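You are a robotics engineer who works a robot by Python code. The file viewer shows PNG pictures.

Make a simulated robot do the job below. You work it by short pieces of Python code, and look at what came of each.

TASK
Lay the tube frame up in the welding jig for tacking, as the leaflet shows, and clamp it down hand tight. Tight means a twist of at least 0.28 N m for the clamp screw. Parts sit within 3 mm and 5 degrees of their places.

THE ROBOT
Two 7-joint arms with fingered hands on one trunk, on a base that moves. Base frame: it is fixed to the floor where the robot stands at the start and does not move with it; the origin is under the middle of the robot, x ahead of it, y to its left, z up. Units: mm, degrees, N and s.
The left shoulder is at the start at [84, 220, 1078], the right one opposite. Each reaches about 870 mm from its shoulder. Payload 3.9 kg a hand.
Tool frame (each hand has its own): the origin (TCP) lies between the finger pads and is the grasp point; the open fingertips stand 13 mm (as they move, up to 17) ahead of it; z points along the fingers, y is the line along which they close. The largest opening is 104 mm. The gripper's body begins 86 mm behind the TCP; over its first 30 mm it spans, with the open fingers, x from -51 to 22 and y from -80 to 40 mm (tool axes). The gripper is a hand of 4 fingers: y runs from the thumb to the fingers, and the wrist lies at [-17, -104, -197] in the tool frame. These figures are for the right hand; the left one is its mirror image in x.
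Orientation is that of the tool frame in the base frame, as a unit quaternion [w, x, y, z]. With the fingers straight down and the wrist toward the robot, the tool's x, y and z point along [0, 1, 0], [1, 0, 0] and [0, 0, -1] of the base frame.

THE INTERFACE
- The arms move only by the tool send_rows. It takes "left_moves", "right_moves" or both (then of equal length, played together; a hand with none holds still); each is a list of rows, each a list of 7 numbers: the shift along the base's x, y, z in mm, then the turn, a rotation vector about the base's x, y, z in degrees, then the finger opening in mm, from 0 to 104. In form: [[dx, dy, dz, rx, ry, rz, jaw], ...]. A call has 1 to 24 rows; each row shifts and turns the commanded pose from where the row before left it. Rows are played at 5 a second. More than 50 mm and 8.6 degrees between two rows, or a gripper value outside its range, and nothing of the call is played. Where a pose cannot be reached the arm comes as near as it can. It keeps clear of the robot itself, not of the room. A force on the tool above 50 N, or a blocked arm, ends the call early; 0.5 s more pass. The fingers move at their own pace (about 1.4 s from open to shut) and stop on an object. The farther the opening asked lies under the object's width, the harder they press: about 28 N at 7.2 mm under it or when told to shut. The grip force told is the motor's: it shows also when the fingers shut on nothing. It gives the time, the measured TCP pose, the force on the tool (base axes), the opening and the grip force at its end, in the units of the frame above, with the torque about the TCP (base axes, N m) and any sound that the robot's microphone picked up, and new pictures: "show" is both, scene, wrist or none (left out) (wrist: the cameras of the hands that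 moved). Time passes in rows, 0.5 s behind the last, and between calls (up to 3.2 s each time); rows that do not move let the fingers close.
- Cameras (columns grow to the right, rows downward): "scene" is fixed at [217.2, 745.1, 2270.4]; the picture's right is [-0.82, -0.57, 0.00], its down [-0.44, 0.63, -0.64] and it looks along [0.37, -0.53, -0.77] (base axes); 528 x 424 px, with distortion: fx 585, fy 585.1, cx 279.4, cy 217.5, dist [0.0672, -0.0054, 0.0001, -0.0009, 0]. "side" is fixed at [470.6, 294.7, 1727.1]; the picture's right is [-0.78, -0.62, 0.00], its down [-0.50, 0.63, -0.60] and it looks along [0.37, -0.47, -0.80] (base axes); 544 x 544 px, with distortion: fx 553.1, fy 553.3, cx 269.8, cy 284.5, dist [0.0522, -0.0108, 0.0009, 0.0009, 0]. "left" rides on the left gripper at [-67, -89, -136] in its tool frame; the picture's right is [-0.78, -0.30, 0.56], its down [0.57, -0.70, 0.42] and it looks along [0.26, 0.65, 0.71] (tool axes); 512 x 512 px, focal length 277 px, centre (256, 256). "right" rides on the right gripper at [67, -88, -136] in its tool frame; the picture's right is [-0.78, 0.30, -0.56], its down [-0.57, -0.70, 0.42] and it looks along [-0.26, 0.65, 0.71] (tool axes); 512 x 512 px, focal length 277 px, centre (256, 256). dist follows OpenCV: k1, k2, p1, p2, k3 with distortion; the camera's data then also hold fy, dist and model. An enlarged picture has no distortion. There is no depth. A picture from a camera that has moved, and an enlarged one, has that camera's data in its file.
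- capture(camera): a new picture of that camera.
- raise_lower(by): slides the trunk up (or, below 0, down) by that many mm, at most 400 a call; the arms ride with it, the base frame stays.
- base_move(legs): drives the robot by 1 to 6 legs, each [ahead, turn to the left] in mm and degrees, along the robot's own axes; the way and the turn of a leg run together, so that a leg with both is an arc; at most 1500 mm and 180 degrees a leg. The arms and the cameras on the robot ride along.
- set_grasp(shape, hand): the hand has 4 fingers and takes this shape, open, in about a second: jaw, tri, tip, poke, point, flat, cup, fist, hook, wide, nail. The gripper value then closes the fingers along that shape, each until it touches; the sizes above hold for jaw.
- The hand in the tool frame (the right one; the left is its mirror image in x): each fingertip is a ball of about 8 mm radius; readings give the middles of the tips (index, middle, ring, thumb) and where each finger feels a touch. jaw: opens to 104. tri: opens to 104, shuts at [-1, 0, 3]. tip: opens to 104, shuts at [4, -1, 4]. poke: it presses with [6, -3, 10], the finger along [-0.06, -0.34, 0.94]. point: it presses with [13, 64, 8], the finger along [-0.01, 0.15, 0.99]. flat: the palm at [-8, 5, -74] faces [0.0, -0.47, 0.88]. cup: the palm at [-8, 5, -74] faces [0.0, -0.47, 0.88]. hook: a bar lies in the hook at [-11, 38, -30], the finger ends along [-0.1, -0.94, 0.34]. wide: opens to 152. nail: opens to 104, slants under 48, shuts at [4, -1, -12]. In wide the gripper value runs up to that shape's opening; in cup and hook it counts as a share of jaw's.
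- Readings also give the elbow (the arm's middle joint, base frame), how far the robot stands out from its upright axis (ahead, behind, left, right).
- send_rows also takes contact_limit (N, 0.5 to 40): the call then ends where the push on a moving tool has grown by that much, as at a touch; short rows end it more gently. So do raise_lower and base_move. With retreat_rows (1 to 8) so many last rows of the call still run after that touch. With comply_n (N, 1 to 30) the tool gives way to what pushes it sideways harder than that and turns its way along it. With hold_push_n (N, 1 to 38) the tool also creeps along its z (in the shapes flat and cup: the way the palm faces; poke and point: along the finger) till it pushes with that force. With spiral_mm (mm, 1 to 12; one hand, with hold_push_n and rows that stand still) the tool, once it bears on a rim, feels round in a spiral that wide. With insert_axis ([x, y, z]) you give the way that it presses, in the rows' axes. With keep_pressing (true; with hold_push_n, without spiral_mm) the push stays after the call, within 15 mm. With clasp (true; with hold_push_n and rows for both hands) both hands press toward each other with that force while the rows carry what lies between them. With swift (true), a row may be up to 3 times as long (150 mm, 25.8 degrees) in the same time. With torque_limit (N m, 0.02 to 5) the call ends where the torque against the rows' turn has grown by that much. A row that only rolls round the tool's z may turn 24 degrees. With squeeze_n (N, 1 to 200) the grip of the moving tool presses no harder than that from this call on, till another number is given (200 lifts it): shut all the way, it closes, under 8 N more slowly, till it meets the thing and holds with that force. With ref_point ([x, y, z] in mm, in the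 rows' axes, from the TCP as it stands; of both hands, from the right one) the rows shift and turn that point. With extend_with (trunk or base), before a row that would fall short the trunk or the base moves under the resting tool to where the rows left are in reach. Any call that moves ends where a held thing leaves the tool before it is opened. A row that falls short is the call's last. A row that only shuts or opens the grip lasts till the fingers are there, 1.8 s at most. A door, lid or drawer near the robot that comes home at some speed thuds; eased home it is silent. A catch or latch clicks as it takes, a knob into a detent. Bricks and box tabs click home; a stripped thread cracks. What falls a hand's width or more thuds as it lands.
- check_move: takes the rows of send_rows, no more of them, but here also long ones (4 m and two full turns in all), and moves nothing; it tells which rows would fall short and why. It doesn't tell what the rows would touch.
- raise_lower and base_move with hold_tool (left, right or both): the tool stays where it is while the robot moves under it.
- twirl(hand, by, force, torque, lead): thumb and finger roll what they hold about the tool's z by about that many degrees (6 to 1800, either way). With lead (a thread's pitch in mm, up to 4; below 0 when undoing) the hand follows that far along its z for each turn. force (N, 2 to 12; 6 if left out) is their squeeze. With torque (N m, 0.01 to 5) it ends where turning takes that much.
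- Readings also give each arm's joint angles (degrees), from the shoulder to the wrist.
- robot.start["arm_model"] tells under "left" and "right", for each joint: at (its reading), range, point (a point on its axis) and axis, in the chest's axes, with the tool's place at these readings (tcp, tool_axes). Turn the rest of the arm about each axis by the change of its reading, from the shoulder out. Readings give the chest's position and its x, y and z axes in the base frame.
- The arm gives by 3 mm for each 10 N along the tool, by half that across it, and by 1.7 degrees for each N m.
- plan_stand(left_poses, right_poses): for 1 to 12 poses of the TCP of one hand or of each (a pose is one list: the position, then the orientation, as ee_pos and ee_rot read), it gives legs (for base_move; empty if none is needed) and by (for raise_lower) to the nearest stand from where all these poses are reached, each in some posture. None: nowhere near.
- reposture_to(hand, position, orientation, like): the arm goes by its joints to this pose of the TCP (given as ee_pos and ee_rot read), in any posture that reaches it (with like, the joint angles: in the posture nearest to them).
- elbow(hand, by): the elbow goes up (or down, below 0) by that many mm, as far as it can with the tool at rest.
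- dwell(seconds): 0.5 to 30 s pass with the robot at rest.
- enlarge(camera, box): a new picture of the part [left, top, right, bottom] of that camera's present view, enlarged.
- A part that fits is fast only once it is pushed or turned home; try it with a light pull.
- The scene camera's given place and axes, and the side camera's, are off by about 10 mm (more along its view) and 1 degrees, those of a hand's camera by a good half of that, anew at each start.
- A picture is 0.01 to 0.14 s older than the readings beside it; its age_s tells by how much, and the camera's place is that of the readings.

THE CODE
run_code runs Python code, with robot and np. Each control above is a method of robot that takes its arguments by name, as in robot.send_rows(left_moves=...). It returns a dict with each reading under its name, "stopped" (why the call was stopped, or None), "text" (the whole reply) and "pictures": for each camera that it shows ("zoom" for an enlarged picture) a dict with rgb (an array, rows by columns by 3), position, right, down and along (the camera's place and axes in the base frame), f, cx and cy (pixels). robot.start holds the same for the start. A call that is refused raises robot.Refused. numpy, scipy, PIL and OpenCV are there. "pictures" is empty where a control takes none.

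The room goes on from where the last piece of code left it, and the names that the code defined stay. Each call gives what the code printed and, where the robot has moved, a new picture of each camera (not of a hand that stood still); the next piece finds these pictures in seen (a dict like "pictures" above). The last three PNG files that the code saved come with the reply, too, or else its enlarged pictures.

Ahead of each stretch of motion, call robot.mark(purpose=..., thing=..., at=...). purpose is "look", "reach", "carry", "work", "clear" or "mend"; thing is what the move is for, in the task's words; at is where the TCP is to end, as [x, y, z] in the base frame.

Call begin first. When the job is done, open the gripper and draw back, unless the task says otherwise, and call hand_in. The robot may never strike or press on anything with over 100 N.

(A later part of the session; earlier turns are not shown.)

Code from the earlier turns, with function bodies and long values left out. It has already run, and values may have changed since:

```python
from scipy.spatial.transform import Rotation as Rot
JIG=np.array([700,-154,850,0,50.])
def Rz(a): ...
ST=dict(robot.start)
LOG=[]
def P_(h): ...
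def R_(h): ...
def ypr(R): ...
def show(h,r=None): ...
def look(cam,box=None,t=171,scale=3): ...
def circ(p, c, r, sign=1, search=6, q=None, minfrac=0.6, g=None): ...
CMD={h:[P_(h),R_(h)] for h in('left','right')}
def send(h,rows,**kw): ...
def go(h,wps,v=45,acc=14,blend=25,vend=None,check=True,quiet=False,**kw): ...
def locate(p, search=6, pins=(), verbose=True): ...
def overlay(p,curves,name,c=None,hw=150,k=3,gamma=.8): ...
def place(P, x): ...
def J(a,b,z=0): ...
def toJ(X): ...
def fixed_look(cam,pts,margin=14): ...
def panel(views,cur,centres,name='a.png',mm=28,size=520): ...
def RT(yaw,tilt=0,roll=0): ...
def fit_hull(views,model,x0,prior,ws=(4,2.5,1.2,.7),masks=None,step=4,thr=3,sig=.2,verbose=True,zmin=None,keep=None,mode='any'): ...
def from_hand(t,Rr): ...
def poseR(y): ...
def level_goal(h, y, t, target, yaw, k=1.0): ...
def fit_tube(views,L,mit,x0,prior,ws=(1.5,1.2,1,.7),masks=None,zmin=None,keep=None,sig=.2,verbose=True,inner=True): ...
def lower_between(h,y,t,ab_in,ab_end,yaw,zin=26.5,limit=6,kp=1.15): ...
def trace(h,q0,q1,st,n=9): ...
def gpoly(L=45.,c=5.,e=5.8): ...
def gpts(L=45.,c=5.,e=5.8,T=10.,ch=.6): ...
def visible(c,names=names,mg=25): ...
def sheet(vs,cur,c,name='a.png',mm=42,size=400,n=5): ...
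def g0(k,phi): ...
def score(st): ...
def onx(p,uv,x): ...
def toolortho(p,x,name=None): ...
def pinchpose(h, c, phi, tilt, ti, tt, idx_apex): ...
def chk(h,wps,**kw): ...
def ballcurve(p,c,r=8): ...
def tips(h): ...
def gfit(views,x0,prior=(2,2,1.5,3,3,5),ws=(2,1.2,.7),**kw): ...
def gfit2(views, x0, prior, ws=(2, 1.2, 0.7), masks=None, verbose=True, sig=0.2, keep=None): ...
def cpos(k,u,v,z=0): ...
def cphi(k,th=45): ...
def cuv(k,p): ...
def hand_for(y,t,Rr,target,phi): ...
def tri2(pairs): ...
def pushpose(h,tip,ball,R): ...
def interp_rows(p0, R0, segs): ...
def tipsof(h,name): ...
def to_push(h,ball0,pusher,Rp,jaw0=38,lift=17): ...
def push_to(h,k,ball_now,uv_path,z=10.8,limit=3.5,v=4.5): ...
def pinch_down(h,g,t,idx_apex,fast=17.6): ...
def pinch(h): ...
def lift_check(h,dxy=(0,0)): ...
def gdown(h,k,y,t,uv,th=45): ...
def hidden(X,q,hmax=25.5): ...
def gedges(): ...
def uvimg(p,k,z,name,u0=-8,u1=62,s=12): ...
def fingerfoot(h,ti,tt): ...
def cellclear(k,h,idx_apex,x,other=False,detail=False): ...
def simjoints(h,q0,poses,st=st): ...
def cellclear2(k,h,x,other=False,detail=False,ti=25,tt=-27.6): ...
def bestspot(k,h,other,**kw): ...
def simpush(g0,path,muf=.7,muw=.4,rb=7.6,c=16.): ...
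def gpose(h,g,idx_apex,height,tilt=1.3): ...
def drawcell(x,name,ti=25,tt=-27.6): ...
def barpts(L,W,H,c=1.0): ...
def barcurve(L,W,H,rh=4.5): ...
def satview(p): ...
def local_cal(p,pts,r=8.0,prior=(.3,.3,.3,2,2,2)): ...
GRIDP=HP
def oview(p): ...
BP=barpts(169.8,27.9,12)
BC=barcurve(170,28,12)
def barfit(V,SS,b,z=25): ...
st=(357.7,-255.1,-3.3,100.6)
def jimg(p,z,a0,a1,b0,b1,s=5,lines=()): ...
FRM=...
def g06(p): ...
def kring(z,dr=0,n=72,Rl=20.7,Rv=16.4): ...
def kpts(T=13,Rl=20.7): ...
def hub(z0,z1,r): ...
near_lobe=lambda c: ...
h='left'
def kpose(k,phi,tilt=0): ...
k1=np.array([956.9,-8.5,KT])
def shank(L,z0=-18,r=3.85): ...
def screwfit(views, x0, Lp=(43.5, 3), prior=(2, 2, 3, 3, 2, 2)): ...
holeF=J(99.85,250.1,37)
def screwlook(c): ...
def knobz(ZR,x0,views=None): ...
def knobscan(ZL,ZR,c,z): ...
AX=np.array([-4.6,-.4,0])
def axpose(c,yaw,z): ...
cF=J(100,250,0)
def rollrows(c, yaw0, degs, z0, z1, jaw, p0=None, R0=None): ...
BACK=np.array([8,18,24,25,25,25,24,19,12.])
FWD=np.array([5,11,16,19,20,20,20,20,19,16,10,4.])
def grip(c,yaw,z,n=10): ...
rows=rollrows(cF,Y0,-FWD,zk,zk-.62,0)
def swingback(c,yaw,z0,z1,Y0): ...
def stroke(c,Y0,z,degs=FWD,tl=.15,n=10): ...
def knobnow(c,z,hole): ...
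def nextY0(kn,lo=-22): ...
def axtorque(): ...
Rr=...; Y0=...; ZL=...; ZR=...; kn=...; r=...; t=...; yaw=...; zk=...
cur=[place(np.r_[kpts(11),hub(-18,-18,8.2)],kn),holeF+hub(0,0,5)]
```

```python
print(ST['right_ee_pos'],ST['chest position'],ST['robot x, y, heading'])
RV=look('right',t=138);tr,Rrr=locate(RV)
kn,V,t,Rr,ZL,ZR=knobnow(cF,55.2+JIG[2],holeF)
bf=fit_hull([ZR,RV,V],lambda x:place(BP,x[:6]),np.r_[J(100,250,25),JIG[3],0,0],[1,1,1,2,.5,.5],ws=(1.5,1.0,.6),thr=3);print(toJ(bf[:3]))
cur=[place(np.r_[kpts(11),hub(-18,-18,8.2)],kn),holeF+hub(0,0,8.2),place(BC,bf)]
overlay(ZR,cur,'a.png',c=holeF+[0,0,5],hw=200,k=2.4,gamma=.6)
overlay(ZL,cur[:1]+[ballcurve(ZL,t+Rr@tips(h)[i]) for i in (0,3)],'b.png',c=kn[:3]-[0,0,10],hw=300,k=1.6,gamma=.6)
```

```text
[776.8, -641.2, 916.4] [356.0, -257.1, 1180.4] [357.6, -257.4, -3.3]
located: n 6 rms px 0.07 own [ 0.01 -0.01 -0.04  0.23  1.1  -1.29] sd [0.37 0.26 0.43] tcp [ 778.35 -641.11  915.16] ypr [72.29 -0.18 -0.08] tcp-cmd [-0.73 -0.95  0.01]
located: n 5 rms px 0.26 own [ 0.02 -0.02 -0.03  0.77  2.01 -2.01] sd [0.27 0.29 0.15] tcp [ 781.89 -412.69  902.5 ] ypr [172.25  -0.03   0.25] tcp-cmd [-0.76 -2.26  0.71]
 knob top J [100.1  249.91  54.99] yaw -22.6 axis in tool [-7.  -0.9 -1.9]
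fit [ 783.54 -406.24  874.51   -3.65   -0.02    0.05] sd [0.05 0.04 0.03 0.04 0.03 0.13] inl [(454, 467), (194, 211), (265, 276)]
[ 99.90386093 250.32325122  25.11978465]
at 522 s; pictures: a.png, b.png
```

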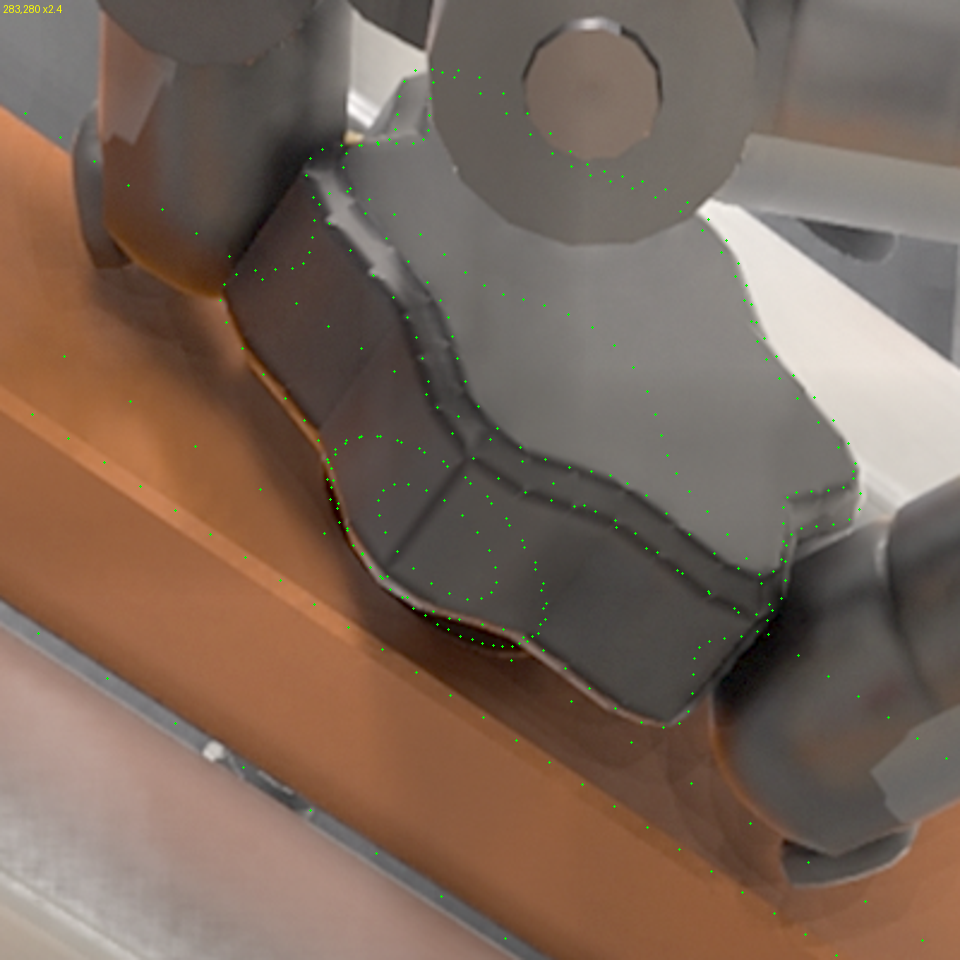

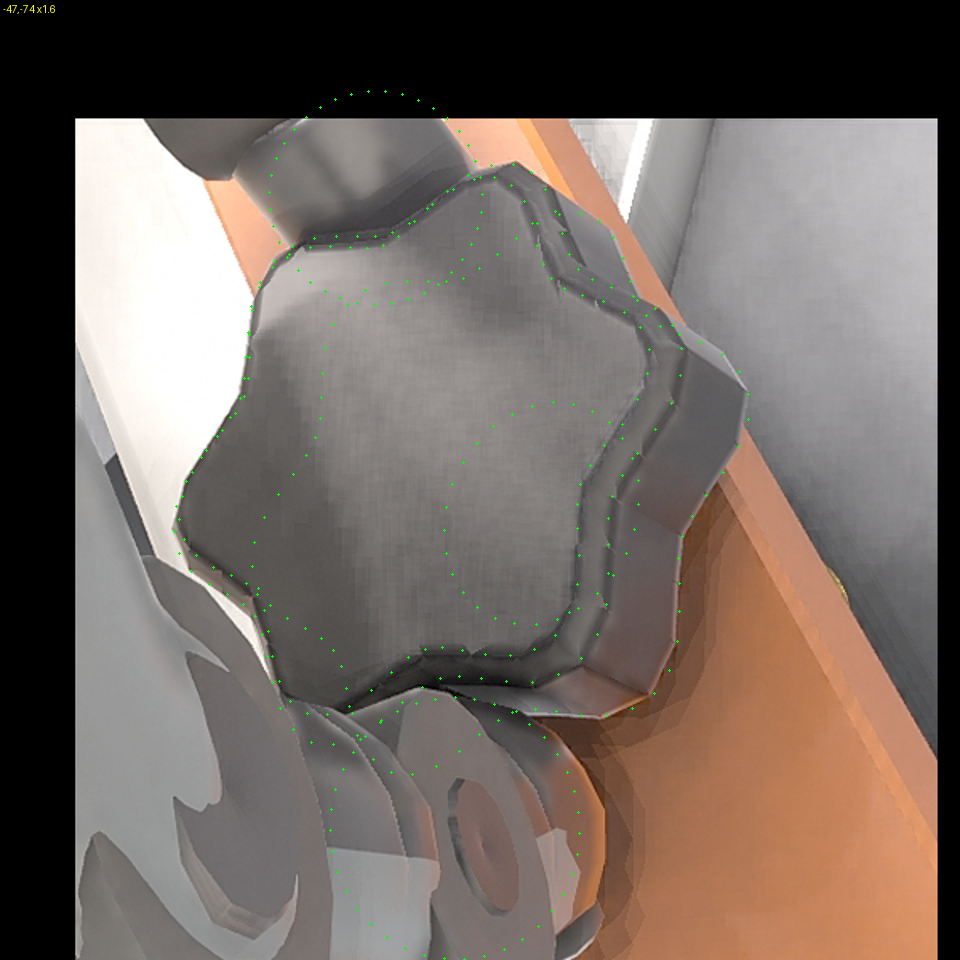

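```python
CMD[h]=[t+np.array([.9,1.6,0]),Rr.copy()];yaw=ypr(Rr)[0];yaw-=360*(yaw>90);zk=kn[2]-2.2
Y0=kn[3]%60-60-107+60;print(yaw,Y0)
degs=np.array([8,18,24,24,22,16,8.]);degs*=(Y0-yaw)/degs.sum()
rows=[[0,0,0,0,0,0,54]]+rollrows(cF,yaw,degs,CMD[h][0][2],zk,54);rows[-1][6]=46
print(robot.check_move(left_moves=rows)['text'][:60])
ST.pop('left_touch',None);r=send(h,rows,swift=True);show(h,r)
RV=look('right',t=138);tr,Rrr=locate(RV)
kn,V,t,Rr,ZL,ZR=knobnow(cF,55.0+JIG[2],holeF)
cur=[place(np.r_[kpts(11),hub(-18,-18,8.2)],kn),holeF+hub(0,0,8.2)]
overlay(ZR,cur,'a.png',c=holeF+[0,0,5],hw=200,k=2.4,gamma=.6)
```

```text
-187.7535835219909 -69.57903535308168
every row is in reach
left fingertips at the last pose, as n
t=526.9 left pos [ 787.5 -400.4  902.8] ypr [-69.61   0.57  -0.6 ] F [0.4, -0.5, 0.0] T [-0.02, 0.0, 0.0] gap 46.0 grip 0.2 stop None
    left_fingertips: [[-9.0, 30.4, 4.1], [11.1, -3.6, -45.5], [30.5, -6.9, -54.1], [0.3, -32.5, 2.7]]
    left_joint angles: [69.0, 39.1, -79.4, 119.2, 53.3, -52.4, 35.1]
    left joints allow a turn about the tool's z of: [200.0, -140.0]
located: n 7 rms px 0.1 own [ 0.03  0.02 -0.03  0.99  2.54 -1.9 ] sd [0.35 0.26 0.4 ] tcp [ 779.04 -639.85  915.  ] ypr [72.28 -0.07 -0.04] tcp-cmd [-0.04  0.3  -0.16]
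located: n 4 rms px 0.12 own [-0.03 -0.04  0.03 -0.95 -0.09 -0.72] sd [0.28 0.27 0.16] tcp [ 789.79 -402.34  901.68] ypr [-69.66   0.42  -0.63] tcp-cmd [ 1.69  2.35 -0.5 ]
 knob top J [100.26 250.01  54.91] yaw -21.4 axis in tool [-6.8  1.3 -2.6]
at 527 s; pictures: scene, left, side, a.png
```

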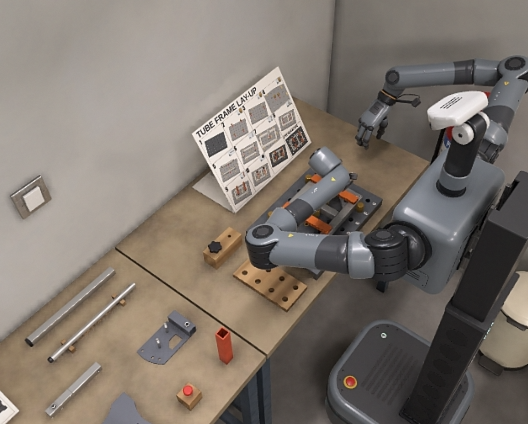

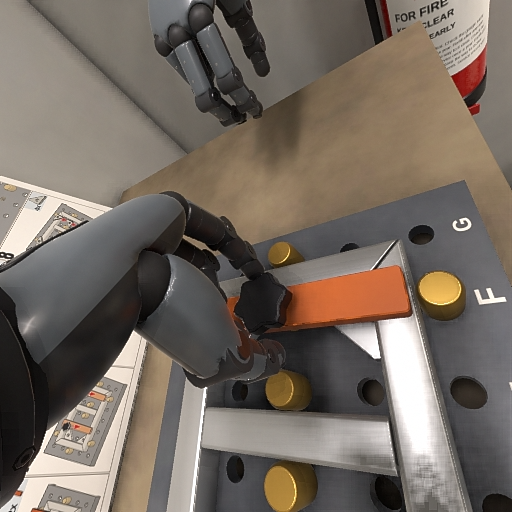

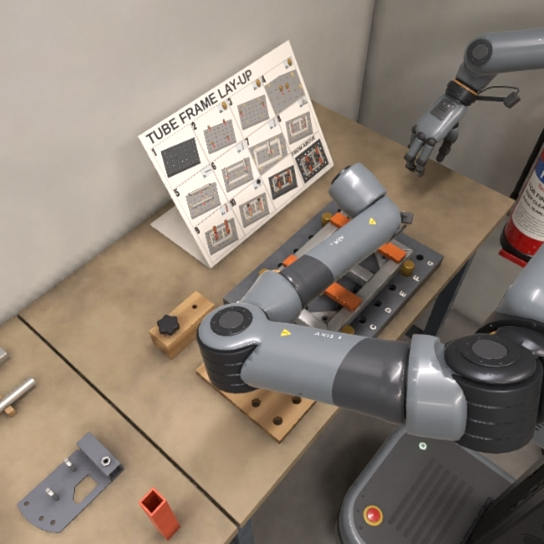

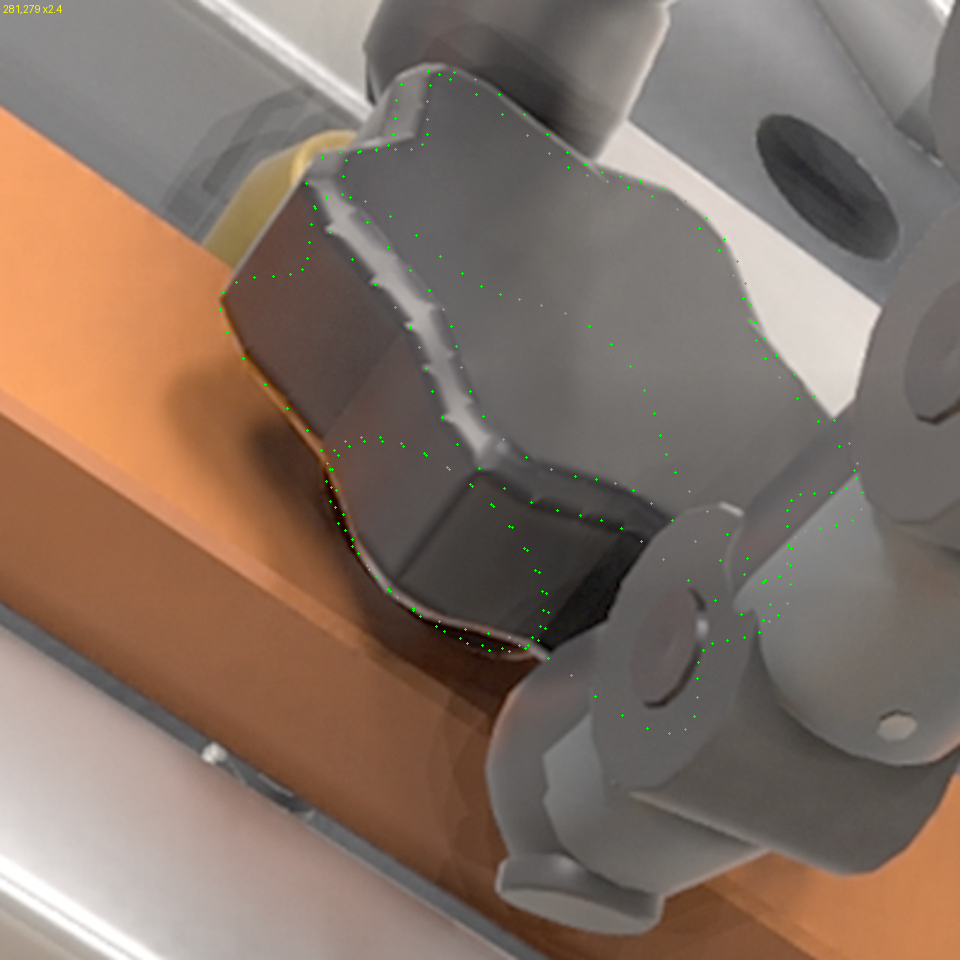

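```python
CMD[h]=[t.copy(),Rr.copy()];Y0=kn[3]%60-60-107+60;zk=kn[2]-2.4
r=grip(cF,Y0,zk,n=18);show(h,r);print('axis torque',axtorque())
ST.pop('left_touch',None)
r=send(h,rollrows(cF,Y0,-np.full(24,3.5),zk,zk-.2,0),torque_limit=.2);show(h,r);print('axis torque',axtorque())
```

```text
t=529.4 left pos [ 786.4 -404.   903.7] ypr [-68.32  -0.09   0.45] F [-1.8, -0.7, -0.5] T [0.02, -0.02, -0.01] gap 33.0 grip 18.2 stop None
    left_mean force: [-1.02, -0.21, 0.02]
    left_fingertips: [[-8.9, 23.9, 3.0], [10.5, -2.8, -54.9], [29.4, -5.6, -62.7], [0.7, -25.5, 2.8]]
    left_touch: [[-8.6, 18.4, 3.6], -, -, [0.2, -19.5, 3.5]]
    left_joint angles: [68.4, 38.7, -79.6, 119.9, 49.9, -53.4, 37.8]
    left joints allow a turn about the tool's z of: [200.0, -130.0]
axis torque -0.010706508456672308
t=536.0 left pos [ 786.2 -408.8  902.9] ypr [-136.52   -0.48    0.33] F [0.5, -1.3, 0.1] T [0.01, 0.03, 0.17] gap 32.3 grip 18.0 stop stopped in row 21 (left hand): the torque grew by the amount asked; the commanded pose is now the measured one
    left_fingertips: [[-8.9, 23.9, 3.0], [11.2, -2.0, -56.3], [30.5, -3.5, -64.2], [1.3, -24.6, 3.3]]
    left_touch: [[-8.9, 19.7, 4.0], -, -, [-1.0, -19.6, 2.9]]
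    left_joint angles: [75.6, 26.1, -70.8, 91.3, 111.1, -69.2, -61.2]
    left joints allow a turn about the tool's z of: [130.0, -200.0]
    stopped in row 21 (left hand): the torque grew by the amount asked; the commanded pose is now the measured one
axis torque 0.16806862600088746
at 536 s; pictures: scene, left, side
```

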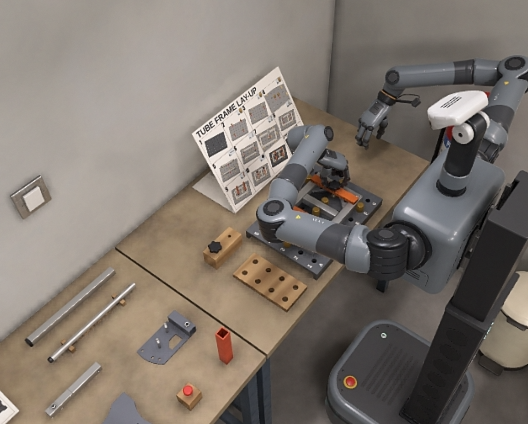

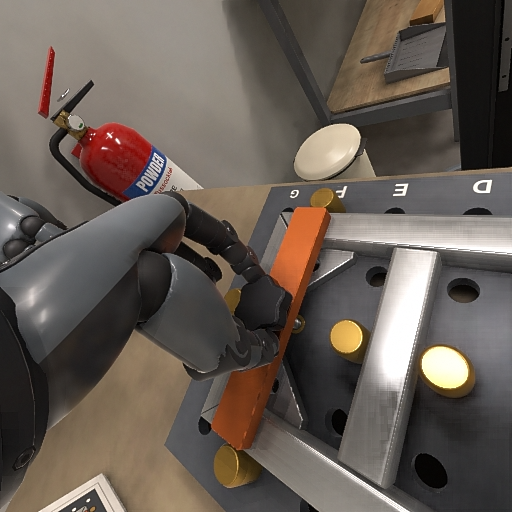

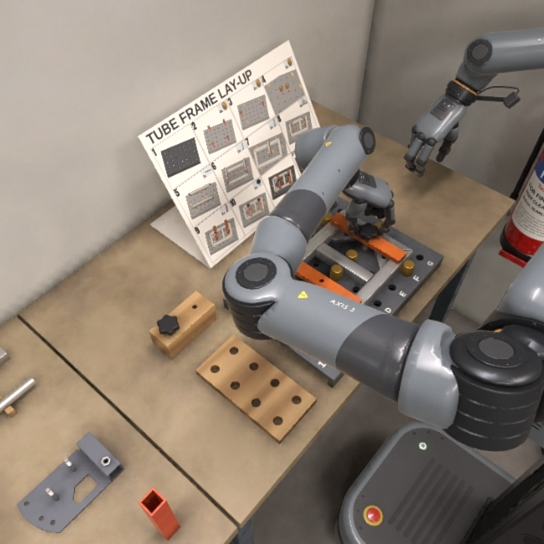

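```python
def barnow(b,views):
    bf=fit_hull(views,lambda x:place(BP,x[:6]),np.r_[J(100,b,25),JIG[3],0,0],[1,1,1,3,.5,.5],ws=(3,1.5,1.0,.6),thr=3,verbose=False);print(' bar',toJ(bf[:3]).round(2),'yaw-jig',round(bf[3]-JIG[3],2));return bf
RV=look('right',t=138);tr,Rrr=locate(RV)
kn,V,t,Rr,ZL,ZR=knobnow(cF,55.0+JIG[2],holeF);print('hand yaw',ypr(Rr)[0],'knob-hand',(kn[3]-ypr(Rr)[0]-104.8+30)%60-30)
bf=barnow(250,[RV,V])
def turnmore(c,n,step,tl):
    # small steps about the screw axis, from wherever the hand stands
    p,R=P_(h),R_(h);ax=p+R@AX;rows=[]
    for i in range(n):
        pn=ax+Rz(-step*(i+1))@(P_(h)-ax);rows.append([float(v) for v in (*(pn-p),0,0,-step,0)]);p=pn
    ST.pop('left_touch',None);r=send(h,rows,torque_limit=tl);show(h,r);print('axis torque',round(axtorque(),3));return r
if abs(bf[3]-JIG[3])<2:
    r=turnmore(cF,20,2.5,.22)
    kn,V,t,Rr,ZL,ZR=knobnow(cF,55.0+JIG[2],holeF);print('hand yaw',ypr(Rr)[0],'knob-hand',(kn[3]-ypr(Rr)[0]-104.8+30)%60-30)
    bf=barnow(250,[RV,V])
    overlay(ZL,[place(kpts(11),kn)]+[ballcurve(ZL,t+Rr@tips(h)[i]) for i in (0,3)],'b.png',c=kn[:3]-[0,0,10],hw=300,k=1.6,gamma=.6)
```

```text
located: n 6 rms px 0.07 own [ 0.04  0.01 -0.03  0.95  2.51 -1.83] sd [0.37 0.26 0.44] tcp [ 779.27 -639.98  914.65] ypr [72.29 -0.1  -0.01] tcp-cmd [ 0.19  0.17 -0.5 ]
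located: n 2 rms px 0.13 own [-0.04 -0.01 -0.   -0.81  3.07 -0.95] sd [0.37 0.31 0.39] tcp [ 787.76 -410.44  902.11] ypr [-136.64   -0.52    0.47] tcp-cmd [ 1.56 -1.64 -0.79]
 knob top J [100.1  250.09  55.09] yaw -27.2 axis in tool [-6.  -0.1 -2.4]
hand yaw -136.64246860944496 knob-hand 4.627948673179162
 bar [ 99.95 250.45  25.14] yaw-jig -0.52
t=541.6 left pos [ 784.  -410.7  904. ] ypr [-175.54   -0.67    0.46] F [-0.5, -0.8, -0.7] T [-0.01, 0.03, 0.3] gap 32.5 grip 18.5 stop stopped in row 17 (left hand): the torque grew by the amount asked; the commanded pose is now the measured one
    left_fingertips: [[-8.9, 23.9, 3.0], [11.2, -2.0, -56.3], [30.5, -3.5, -64.2], [1.3, -24.6, 3.3]]
    left_touch: [[-8.8, 20.1, 3.8], -, -, [0.1, -18.3, 3.2]]
    left_joint angles: [80.2, 10.9, -69.3, 71.2, 115.4, -95.2, -96.7]
    left joints allow a turn about the tool's z of: [90.0, -240.0]
    stopped in row 17 (left hand): the torque grew by the amount asked; the commanded pose is now the measured one
axis torque 0.298
located: n 6 rms px 0.18 own [-0.08 -0.05 -0.02 -0.01  2.64 -3.3 ] sd [0.27 0.22 0.13] tcp [ 784.4  -410.95  901.87] ypr [-175.56   -0.69    0.48] tcp-cmd [ 0.4  -0.25 -2.13]
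 knob top J [100.32 249.66  55.44] yaw -3.6 axis in tool [-5.3  0.  -3. ]
hand yaw -175.5628493176364 knob-hand 7.196687583600905
 bar [100.06 250.3   25.04] yaw-jig -0.48
at 542 s; pictures: scene, left, side, b.png
```

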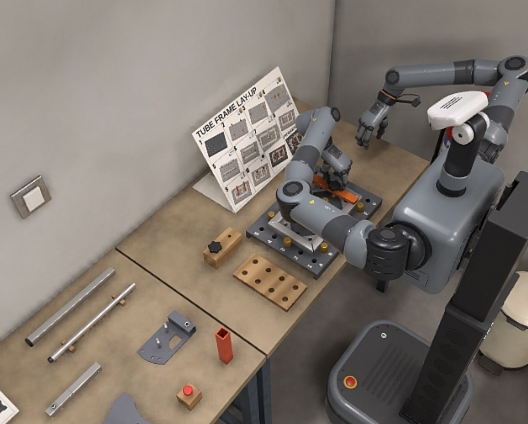

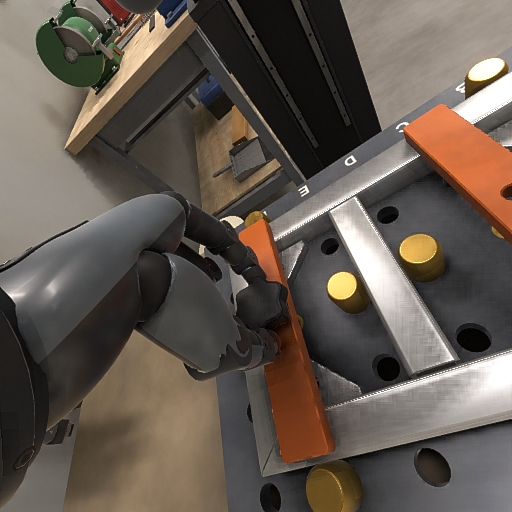

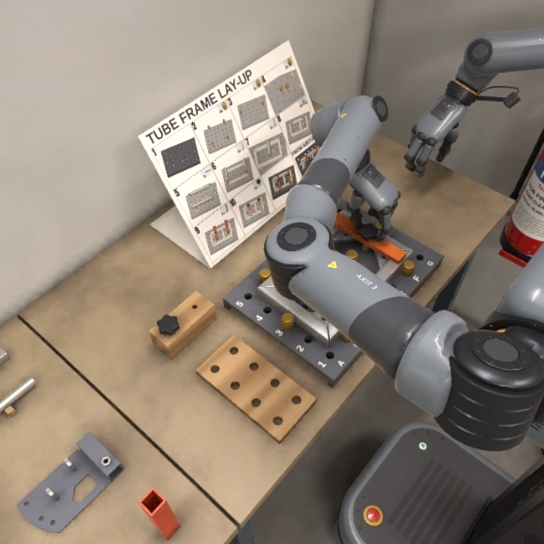

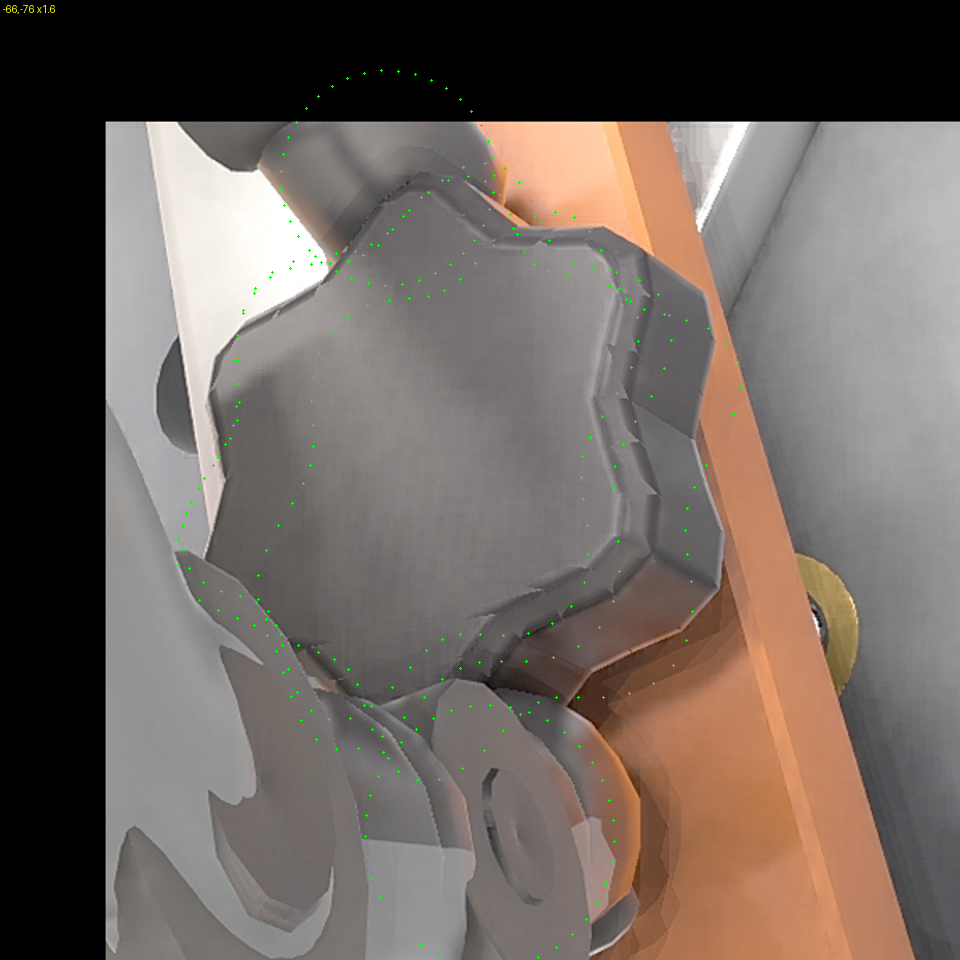

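```python
kn=knobscan(ZL,ZR,cF,55+JIG[2]);print('knob-hand',(kn[3]-ypr(Rr)[0]-104.8+30)%60-30)
overlay(ZL,[place(kpts(11),kn)]+[ballcurve(ZL,t+Rr@tips(h)[i]) for i in (0,3)],'b.png',c=kn[:3]-[0,0,10],hw=300,k=1.6,gamma=.6)
overlay(ZR,[place(kpts(11),kn)],'a.png',c=holeF+[0,0,5],hw=240,k=2,gamma=.6)
for L in LOG[-4:]: print(L['time_s'],L['left_wrist_torque'],[l for l in L['text'].split('\n') if 'sound' in l or 'heard' in l or 'micro' in l])
```

```text
knob top J [ 99.96 250.02  54.82] yaw -47.3 score 7.8
knob-hand 23.447606211087887
527.6 [0.01, 0.01, -0.01] []
529.4 [0.02, -0.02, -0.01] []
536.0 [0.01, 0.03, 0.17] []
541.6 [-0.01, 0.03, 0.3] []
at 542 s; pictures: b.png, a.png
```

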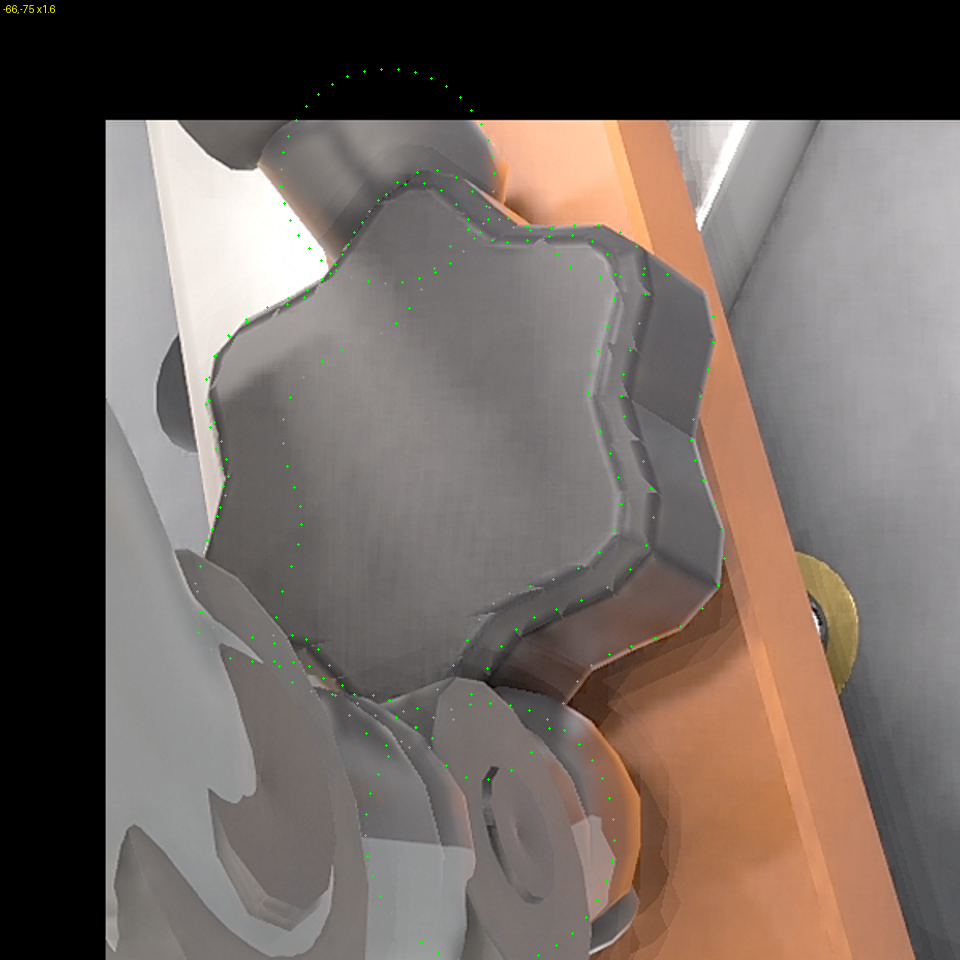

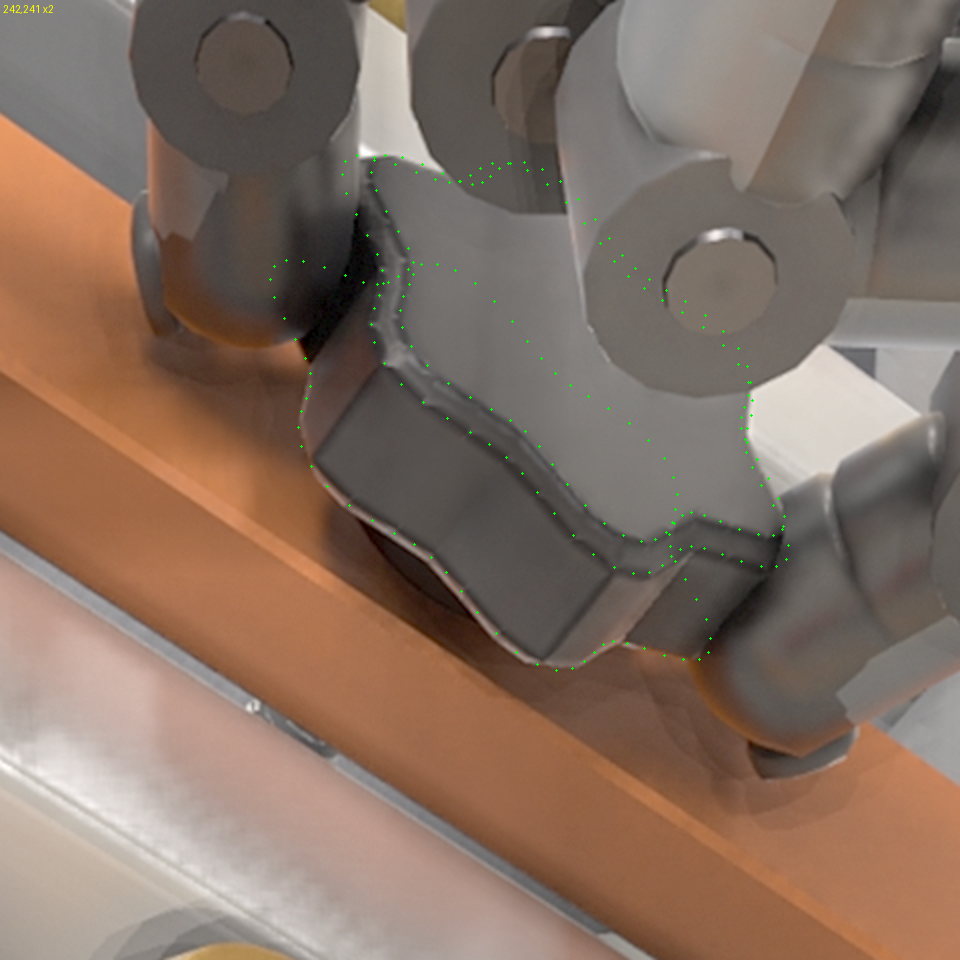

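```python
ST.pop('left_touch',None)
r=send(h,[[0,0,0,0,0,0,0]],squeeze_n=28);show(h,r);T0=axtorque();print(T0)
r=turnmore(cF,10,2.0,float(np.clip(.46-T0,.1,.3)))
V,t,Rr,ZL,ZR=screwlook(holeF+[0,0,5])
kn=knobscan(ZL,ZR,cF,55+JIG[2]);print('knob-hand',(kn[3]-ypr(Rr)[0]-104.8+30)%60-30)
bf=barnow(250,[RV,V])
overlay(ZR,[place(kpts(11),kn)],'a.png',c=holeF+[0,0,5],hw=240,k=2,gamma=.6)
```

```text
t=542.7 left pos [ 784.1 -410.6  903.9] ypr [-175.38   -0.67    0.46] F [0.9, 2.6, 0.7] T [0.06, 0.02, 0.4] gap 30.3 grip 28.0 stop None
    left_mean force: [-0.59, 1.09, 0.18]
    left_fingertips: [[-8.9, 23.9, 3.0], [11.2, -2.0, -56.3], [29.9, -3.8, -63.9], [1.3, -23.1, 2.3]]
    left_touch: [[-7.9, 19.2, 4.5], -, -, [0.7, -18.0, 3.5]]
    left_joint angles: [80.2, 11.0, -69.3, 71.2, 115.4, -95.1, -96.6]
    left joints allow a turn about the tool's z of: [90.0, -240.0]
0.40408270783102107
t=544.4 left pos [ 782.6 -410.5  903.4] ypr [176.92  -0.63   0.5 ] F [0.5, 1.8, -0.2] T [0.0, -0.01, 0.37] gap 29.9 grip 27.9 stop stopped in row 5 (left hand): the torque grew by the amount asked; the commanded pose is now the measured one
    left_fingertips: [[-8.9, 23.9, 3.0], [11.2, -2.0, -56.3], [29.9, -3.8, -63.9], [1.3, -23.1, 2.3]]
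    left_touch: [[-7.4, 20.0, 3.6], -, -, [-0.3, -18.3, 2.9]]
    left_joint angles: [81.1, 8.0, -69.3, 68.0, 114.5, -99.7, -103.1]
    left joints allow a turn about the tool's z of: [80.0, -250.0]
    stopped in row 5 (left hand): the torque grew by the amount asked; the commanded pose is now the measured one
axis torque 0.371
located: n 5 rms px 0.21 own [ 0.01 -0.02 -0.04  1.14  1.83 -2.38] sd [0.26 0.28 0.15] tcp [ 783.78 -410.84  901.72] ypr [176.78  -0.75   0.57] tcp-cmd [ 1.18 -0.34 -1.68]
knob top J [ 99.91 249.91  54.65] yaw -55.8 score 8.2
knob-hand 22.634074644868235
 bar [ 99.97 250.27  25.02] yaw-jig -0.51
at 544 s; pictures: scene, left, side, a.png
```

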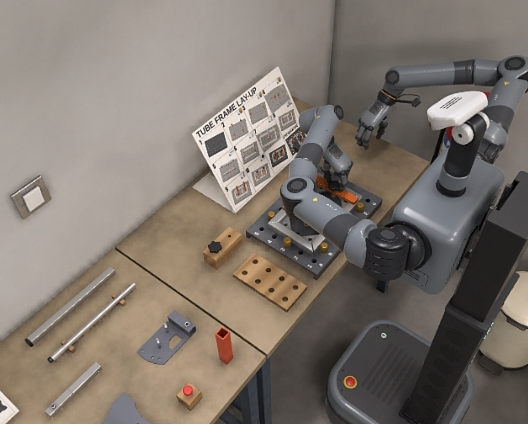

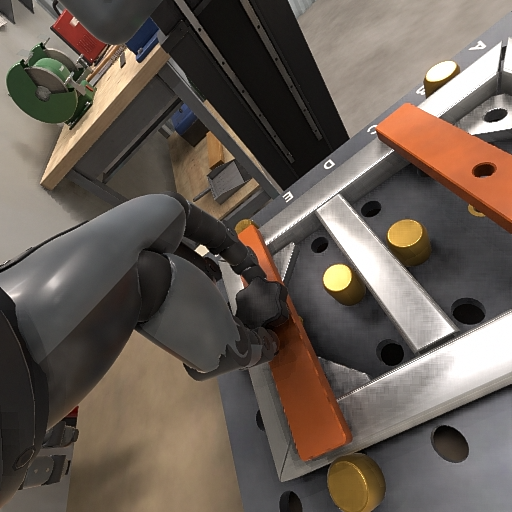

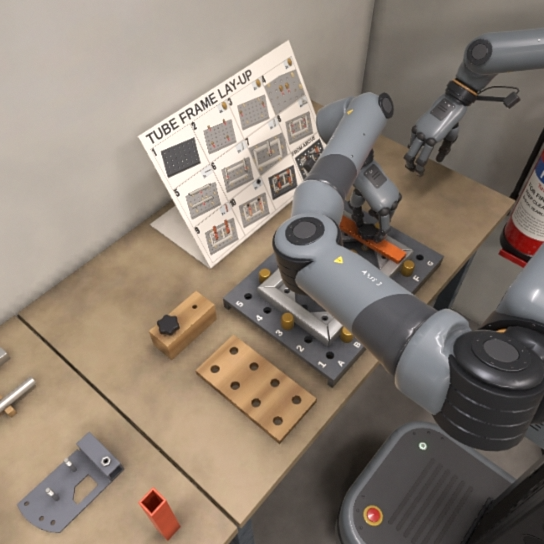

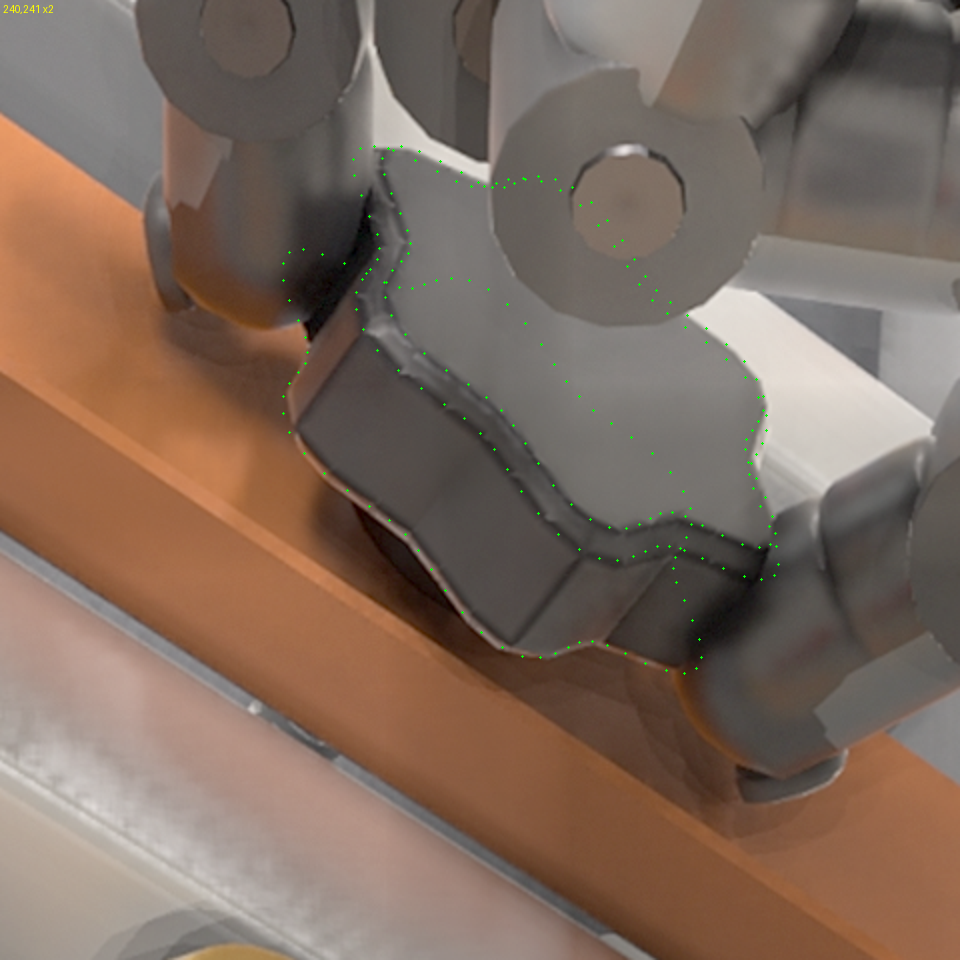

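```python
KF=kn.copy();cC=J(100,100,0);holeC=J(100.2,99.85,37)
CMD[h]=[t.copy(),Rr.copy()]
for phi in (-123.3,-63.3):
    e,Rg=kpose(k1,phi);yw=ypr(Rg)[0];print('pick yaw',yw)
    seq=[('up',t+[0,0,35],Rr),('mid',np.array([870,-210,945.]),RT((yw-183)/2)),('hover',e+[0,0,45],Rg),('grip',e,Rg),('up',e+[0,0,75],Rg),('C3 hover',*axpose(cC,-20,950)),('C3',*axpose(cC,-20,905))]+[(str(a),*axpose(cC,a,905)) for a in (-60,-100,-140,-180,-200,-160,-120,-80,-40,-20,0)]
    simjoints(h,ST['left_joint angles'],seq,st=st)
chk(h,[s[1:] for s in seq])
```

```text
pick yaw -112.68034472384483
up [  84   10  -67   70  117 -102 -100] err 0.0 min|J6| 100 margin 13 elbow [ 740. -113. 1152.]
mid [ 72  48 -62  90 121 -93 -87] err 0.0 min|J6| 93 margin 13 elbow [ 721.   82. 1157.]
hover [ 65  63 -59  73 123 -89 -88] err 0.0 min|J6| 89 margin 22 elbow [ 674.  153. 1164.]
grip [ 62  61 -60  71 121 -86 -91] err 0.0 min|J6| 86 margin 27 elbow [ 677.  147. 1146.]
up [ 67  65 -58  74 124 -91 -86] err 0.0 min|J6| 86 margin 24 elbow [ 673.  155. 1176.]
C3 hover [ 58  60 -71 144  36 -82  81] err 1.0 min|J6| 42 margin 0 elbow [ 671.  148. 1124.]
C3 [ 55  58 -77 140  27 -78  82] err 0.0 min|J6| 78 margin 1 elbow [ 666.  148. 1105.]
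-60 [ 61  69 -78 138  51 -47  37] err 0.0 min|J6| 47 margin 3 elbow [ 651.  175. 1156.]
-100 [ 70  65 -76 125 101 -47 -30] err 0.0 min|J6| 40 margin 7 elbow [ 677.  150. 1179.]
-140 [ 72  51 -70 108 119 -73 -73] err 0.0 min|J6| 48 margin 20 elbow [ 714.   97. 1159.]
-180 [  76   38  -72   97  120  -96 -102] err 0.0 min|J6| 75 margin 19 elbow [ 739.   33. 1155.]
-200 [  78   34  -74   96  117 -105 -116] err 0.0 min|J6| 97 margin 10 elbow [ 745.    8. 1156.]
-160 [ 74  44 -71 101 121 -86 -88] err 0.0 min|J6| 86 margin 11 elbow [ 729.   64. 1155.]
-120 [ 70  58 -72 116 114 -60 -54] err 0.0 min|J6| 60 margin 28 elbow [ 696.  127. 1167.]
-80 [ 69  69 -80 133  77 -40   4] err 0.0 min|J6| 40 margin 11 elbow [ 662.  167. 1183.]
-40 [ 58  65 -78 140  35 -60  63] err 0.0 min|J6| 40 margin 4 elbow [ 654.  169. 1135.]
-20 [ 56  59 -78 141  27 -78  83] err 0.0 min|J6| 62 margin 3 elbow [ 668.  148. 1111.]
0 [ 56  50 -78 138  27 -96 101] err 0.0 min|J6| 80 margin 4 elbow [ 685.  115. 1088.]
pick yaw -52.680344723844854
up [  84   10  -67   70  117 -102 -100] err 0.0 min|J6| 100 margin 13 elbow [ 740. -113. 1152.]
mid [ 68  58 -61 103 118 -73 -62] err 0.0 min|J6| 73 margin 14 elbow [ 692.  131. 1162.]
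hover [ 58  85 -64 106 106 -44 -22] err 0.0 min|J6| 44 margin 37 elbow [ 592.  217. 1202.]
grip [ 55  82 -67 104 103 -40 -23] err 0.0 min|J6| 40 margin 38 elbow [ 599.  214. 1184.]
up [ 60  87 -63 107 107 -47 -21] err 0.0 min|J6| 41 margin 37 elbow [ 588.  218. 1212.]
C3 hover [ 58  60 -71 144  36 -82  81] err 1.1 min|J6| 41 margin 0 elbow [ 671.  148. 1124.]
C3 [ 55  58 -77 140  27 -78  82] err 0.0 min|J6| 78 margin 1 elbow [ 666.  148. 1105.]
-60 [ 61  69 -78 138  51 -47  37] err 0.0 min|J6| 47 margin 3 elbow [ 651.  175. 1156.]
-100 [ 70  65 -76 125 101 -47 -30] err 0.0 min|J6| 40 margin 7 elbow [ 678.  150. 1179.]
-140 [ 72  51 -71 108 119 -73 -73] err 0.0 min|J6| 48 margin 20 elbow [ 714.   96. 1159.]
-180 [  76   38  -72   97  120  -96 -102] err 0.0 min|J6| 75 margin 19 elbow [ 739.   33. 1155.]
-200 [  78   34  -74   96  117 -105 -116] err 0.0 min|J6| 97 margin 10 elbow [ 745.    8. 1157.]
-160 [ 74  44 -71 101 121 -86 -88] err 0.0 min|J6| 86 margin 11 elbow [ 729.   64. 1155.]
-120 [ 71  58 -72 116 114 -60 -54] err 0.0 min|J6| 60 margin 28 elbow [ 696.  127. 1167.]
-80 [ 69  69 -80 133  77 -40   4] err 0.0 min|J6| 40 margin 11 elbow [ 662.  167. 1183.]
-40 [ 58  66 -78 140  35 -60  63] err 0.0 min|J6| 40 margin 4 elbow [ 654.  169. 1135.]
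-20 [ 56  59 -78 141  27 -78  83] err 0.0 min|J6| 62 margin 3 elbow [ 668.  148. 1111.]
0 [ 57  50 -78 138  27 -96 101] err 0.0 min|J6| 80 margin 4 elbow [ 685.  115. 1089.]
every row is in reach
left fingertips at the last pose, as now bent (base frame): [[815.0, -261.0, 903.0], [789.0, -240.0, 963.0], [787.0, -221.0, 970.0], [768.0, -250.0, 903.0]]
at 544 s; pictures: scene, side
```

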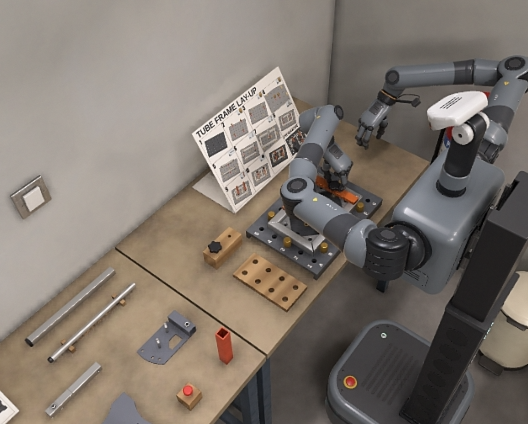

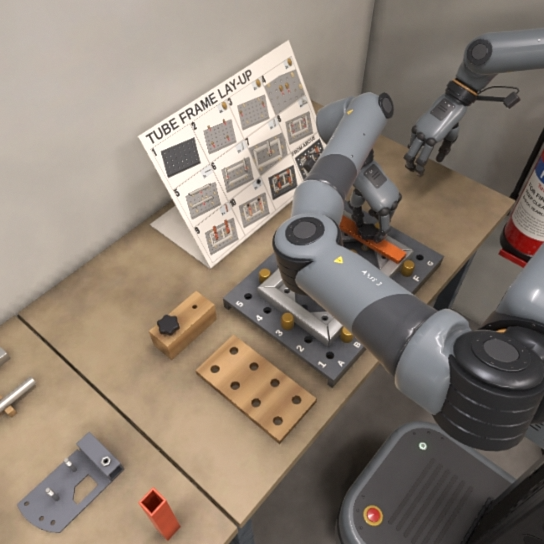

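```python
e,Rg=kpose(k1,-123.3)
robot.mark(purpose='clear',thing='first clamp screw',at=[float(v) for v in t+[0,0,30]])
ST.pop('left_touch',None)
r=send(h,[[0,0,0,0,0,0,48]],squeeze_n=10)
CMD[h]=[t.copy(),Rr.copy()]
robot.mark(purpose='reach',thing='second clamp screw',at=[float(v) for v in e])
Rm=Rot.from_rotvec(.93*Rot.from_matrix(Rg@Rr.T).as_rotvec()).as_matrix()@Rr
r=go(h,[(t+[0,0,32],Rr,48),(e+[-10,-22,50],Rm,45),(e+[0,0,26],Rg,45)],v=44,acc=8,vend=7,blend=24,quiet=True)
r=go(h,[(e,Rg,45)],v=8,acc=5,vend=2.5)
V=look('left',t=138);t,Rr=locate(V);print('off',Rr.T@(e-t))
tp=tips(h);panel([V],[place(kpts(11),np.r_[k1,-3.3])]+[ballcurve(V,t+Rr@tp[i]) for i in (0,3)],[k1],mm=50,size=900)
SS=fixed_look('side',[J(a,b,z) for a in(-10,210) for b in (-10,310) for z in (0,50)]);local_cal(SS,GRIDP)
o=circ(SS,J(100,100,36.6),4.6,search=3,minfrac=.3);print(None if o is None else (toJ(o[0]),o[1:]))
jimg(SS,24.5,-15,215,-15,315,s=4,lines=FRM).save('b.png')
```

```text
t=551.1 left pos [959.7 -12.3 884.4] ypr [-113.07   -0.14   -0.09] F [0.1, 1.1, 0.7] T [-0.03, 0.0, 0.0] gap 44.8 grip 0.1 stop None
    left_fingertips: [[-8.6, 27.6, 4.2], [10.6, -3.8, -46.0], [29.8, -7.0, -53.8], [0.7, -31.6, 3.4]]
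    left_touch: [[-14.3, 31.9, 13.1], -, -, -]
    left_joint angles: [65.5, 61.0, -65.9, 69.7, 124.8, -84.2, -92.7]
    left joints allow a turn about the tool's z of: [100.0, -70.0]
located: n 15 rms px 0.11 own [-0.06 -0.08  0.03  0.77  2.39 -1.85] sd [0.18 0.19 0.15] tcp [960.93 -12.54 883.77] ypr [-113.17   -0.25   -0.08] tcp-cmd [ 0.35 -1.43 -0.43]
off [-0.88790535 -1.16882383 -0.43648705]
local n 11 own [-0.   -0.01  0.01  0.23 -0.04 -0.03] rms px 0.09 shift [0.01 0.02 0.  ]
(array([100.13389745,  99.80431576,  36.6       ]), (np.float64(4.534858707733382), np.float64(1.0)))
at 551 s; pictures: scene, left, side, a.png, b.png
```

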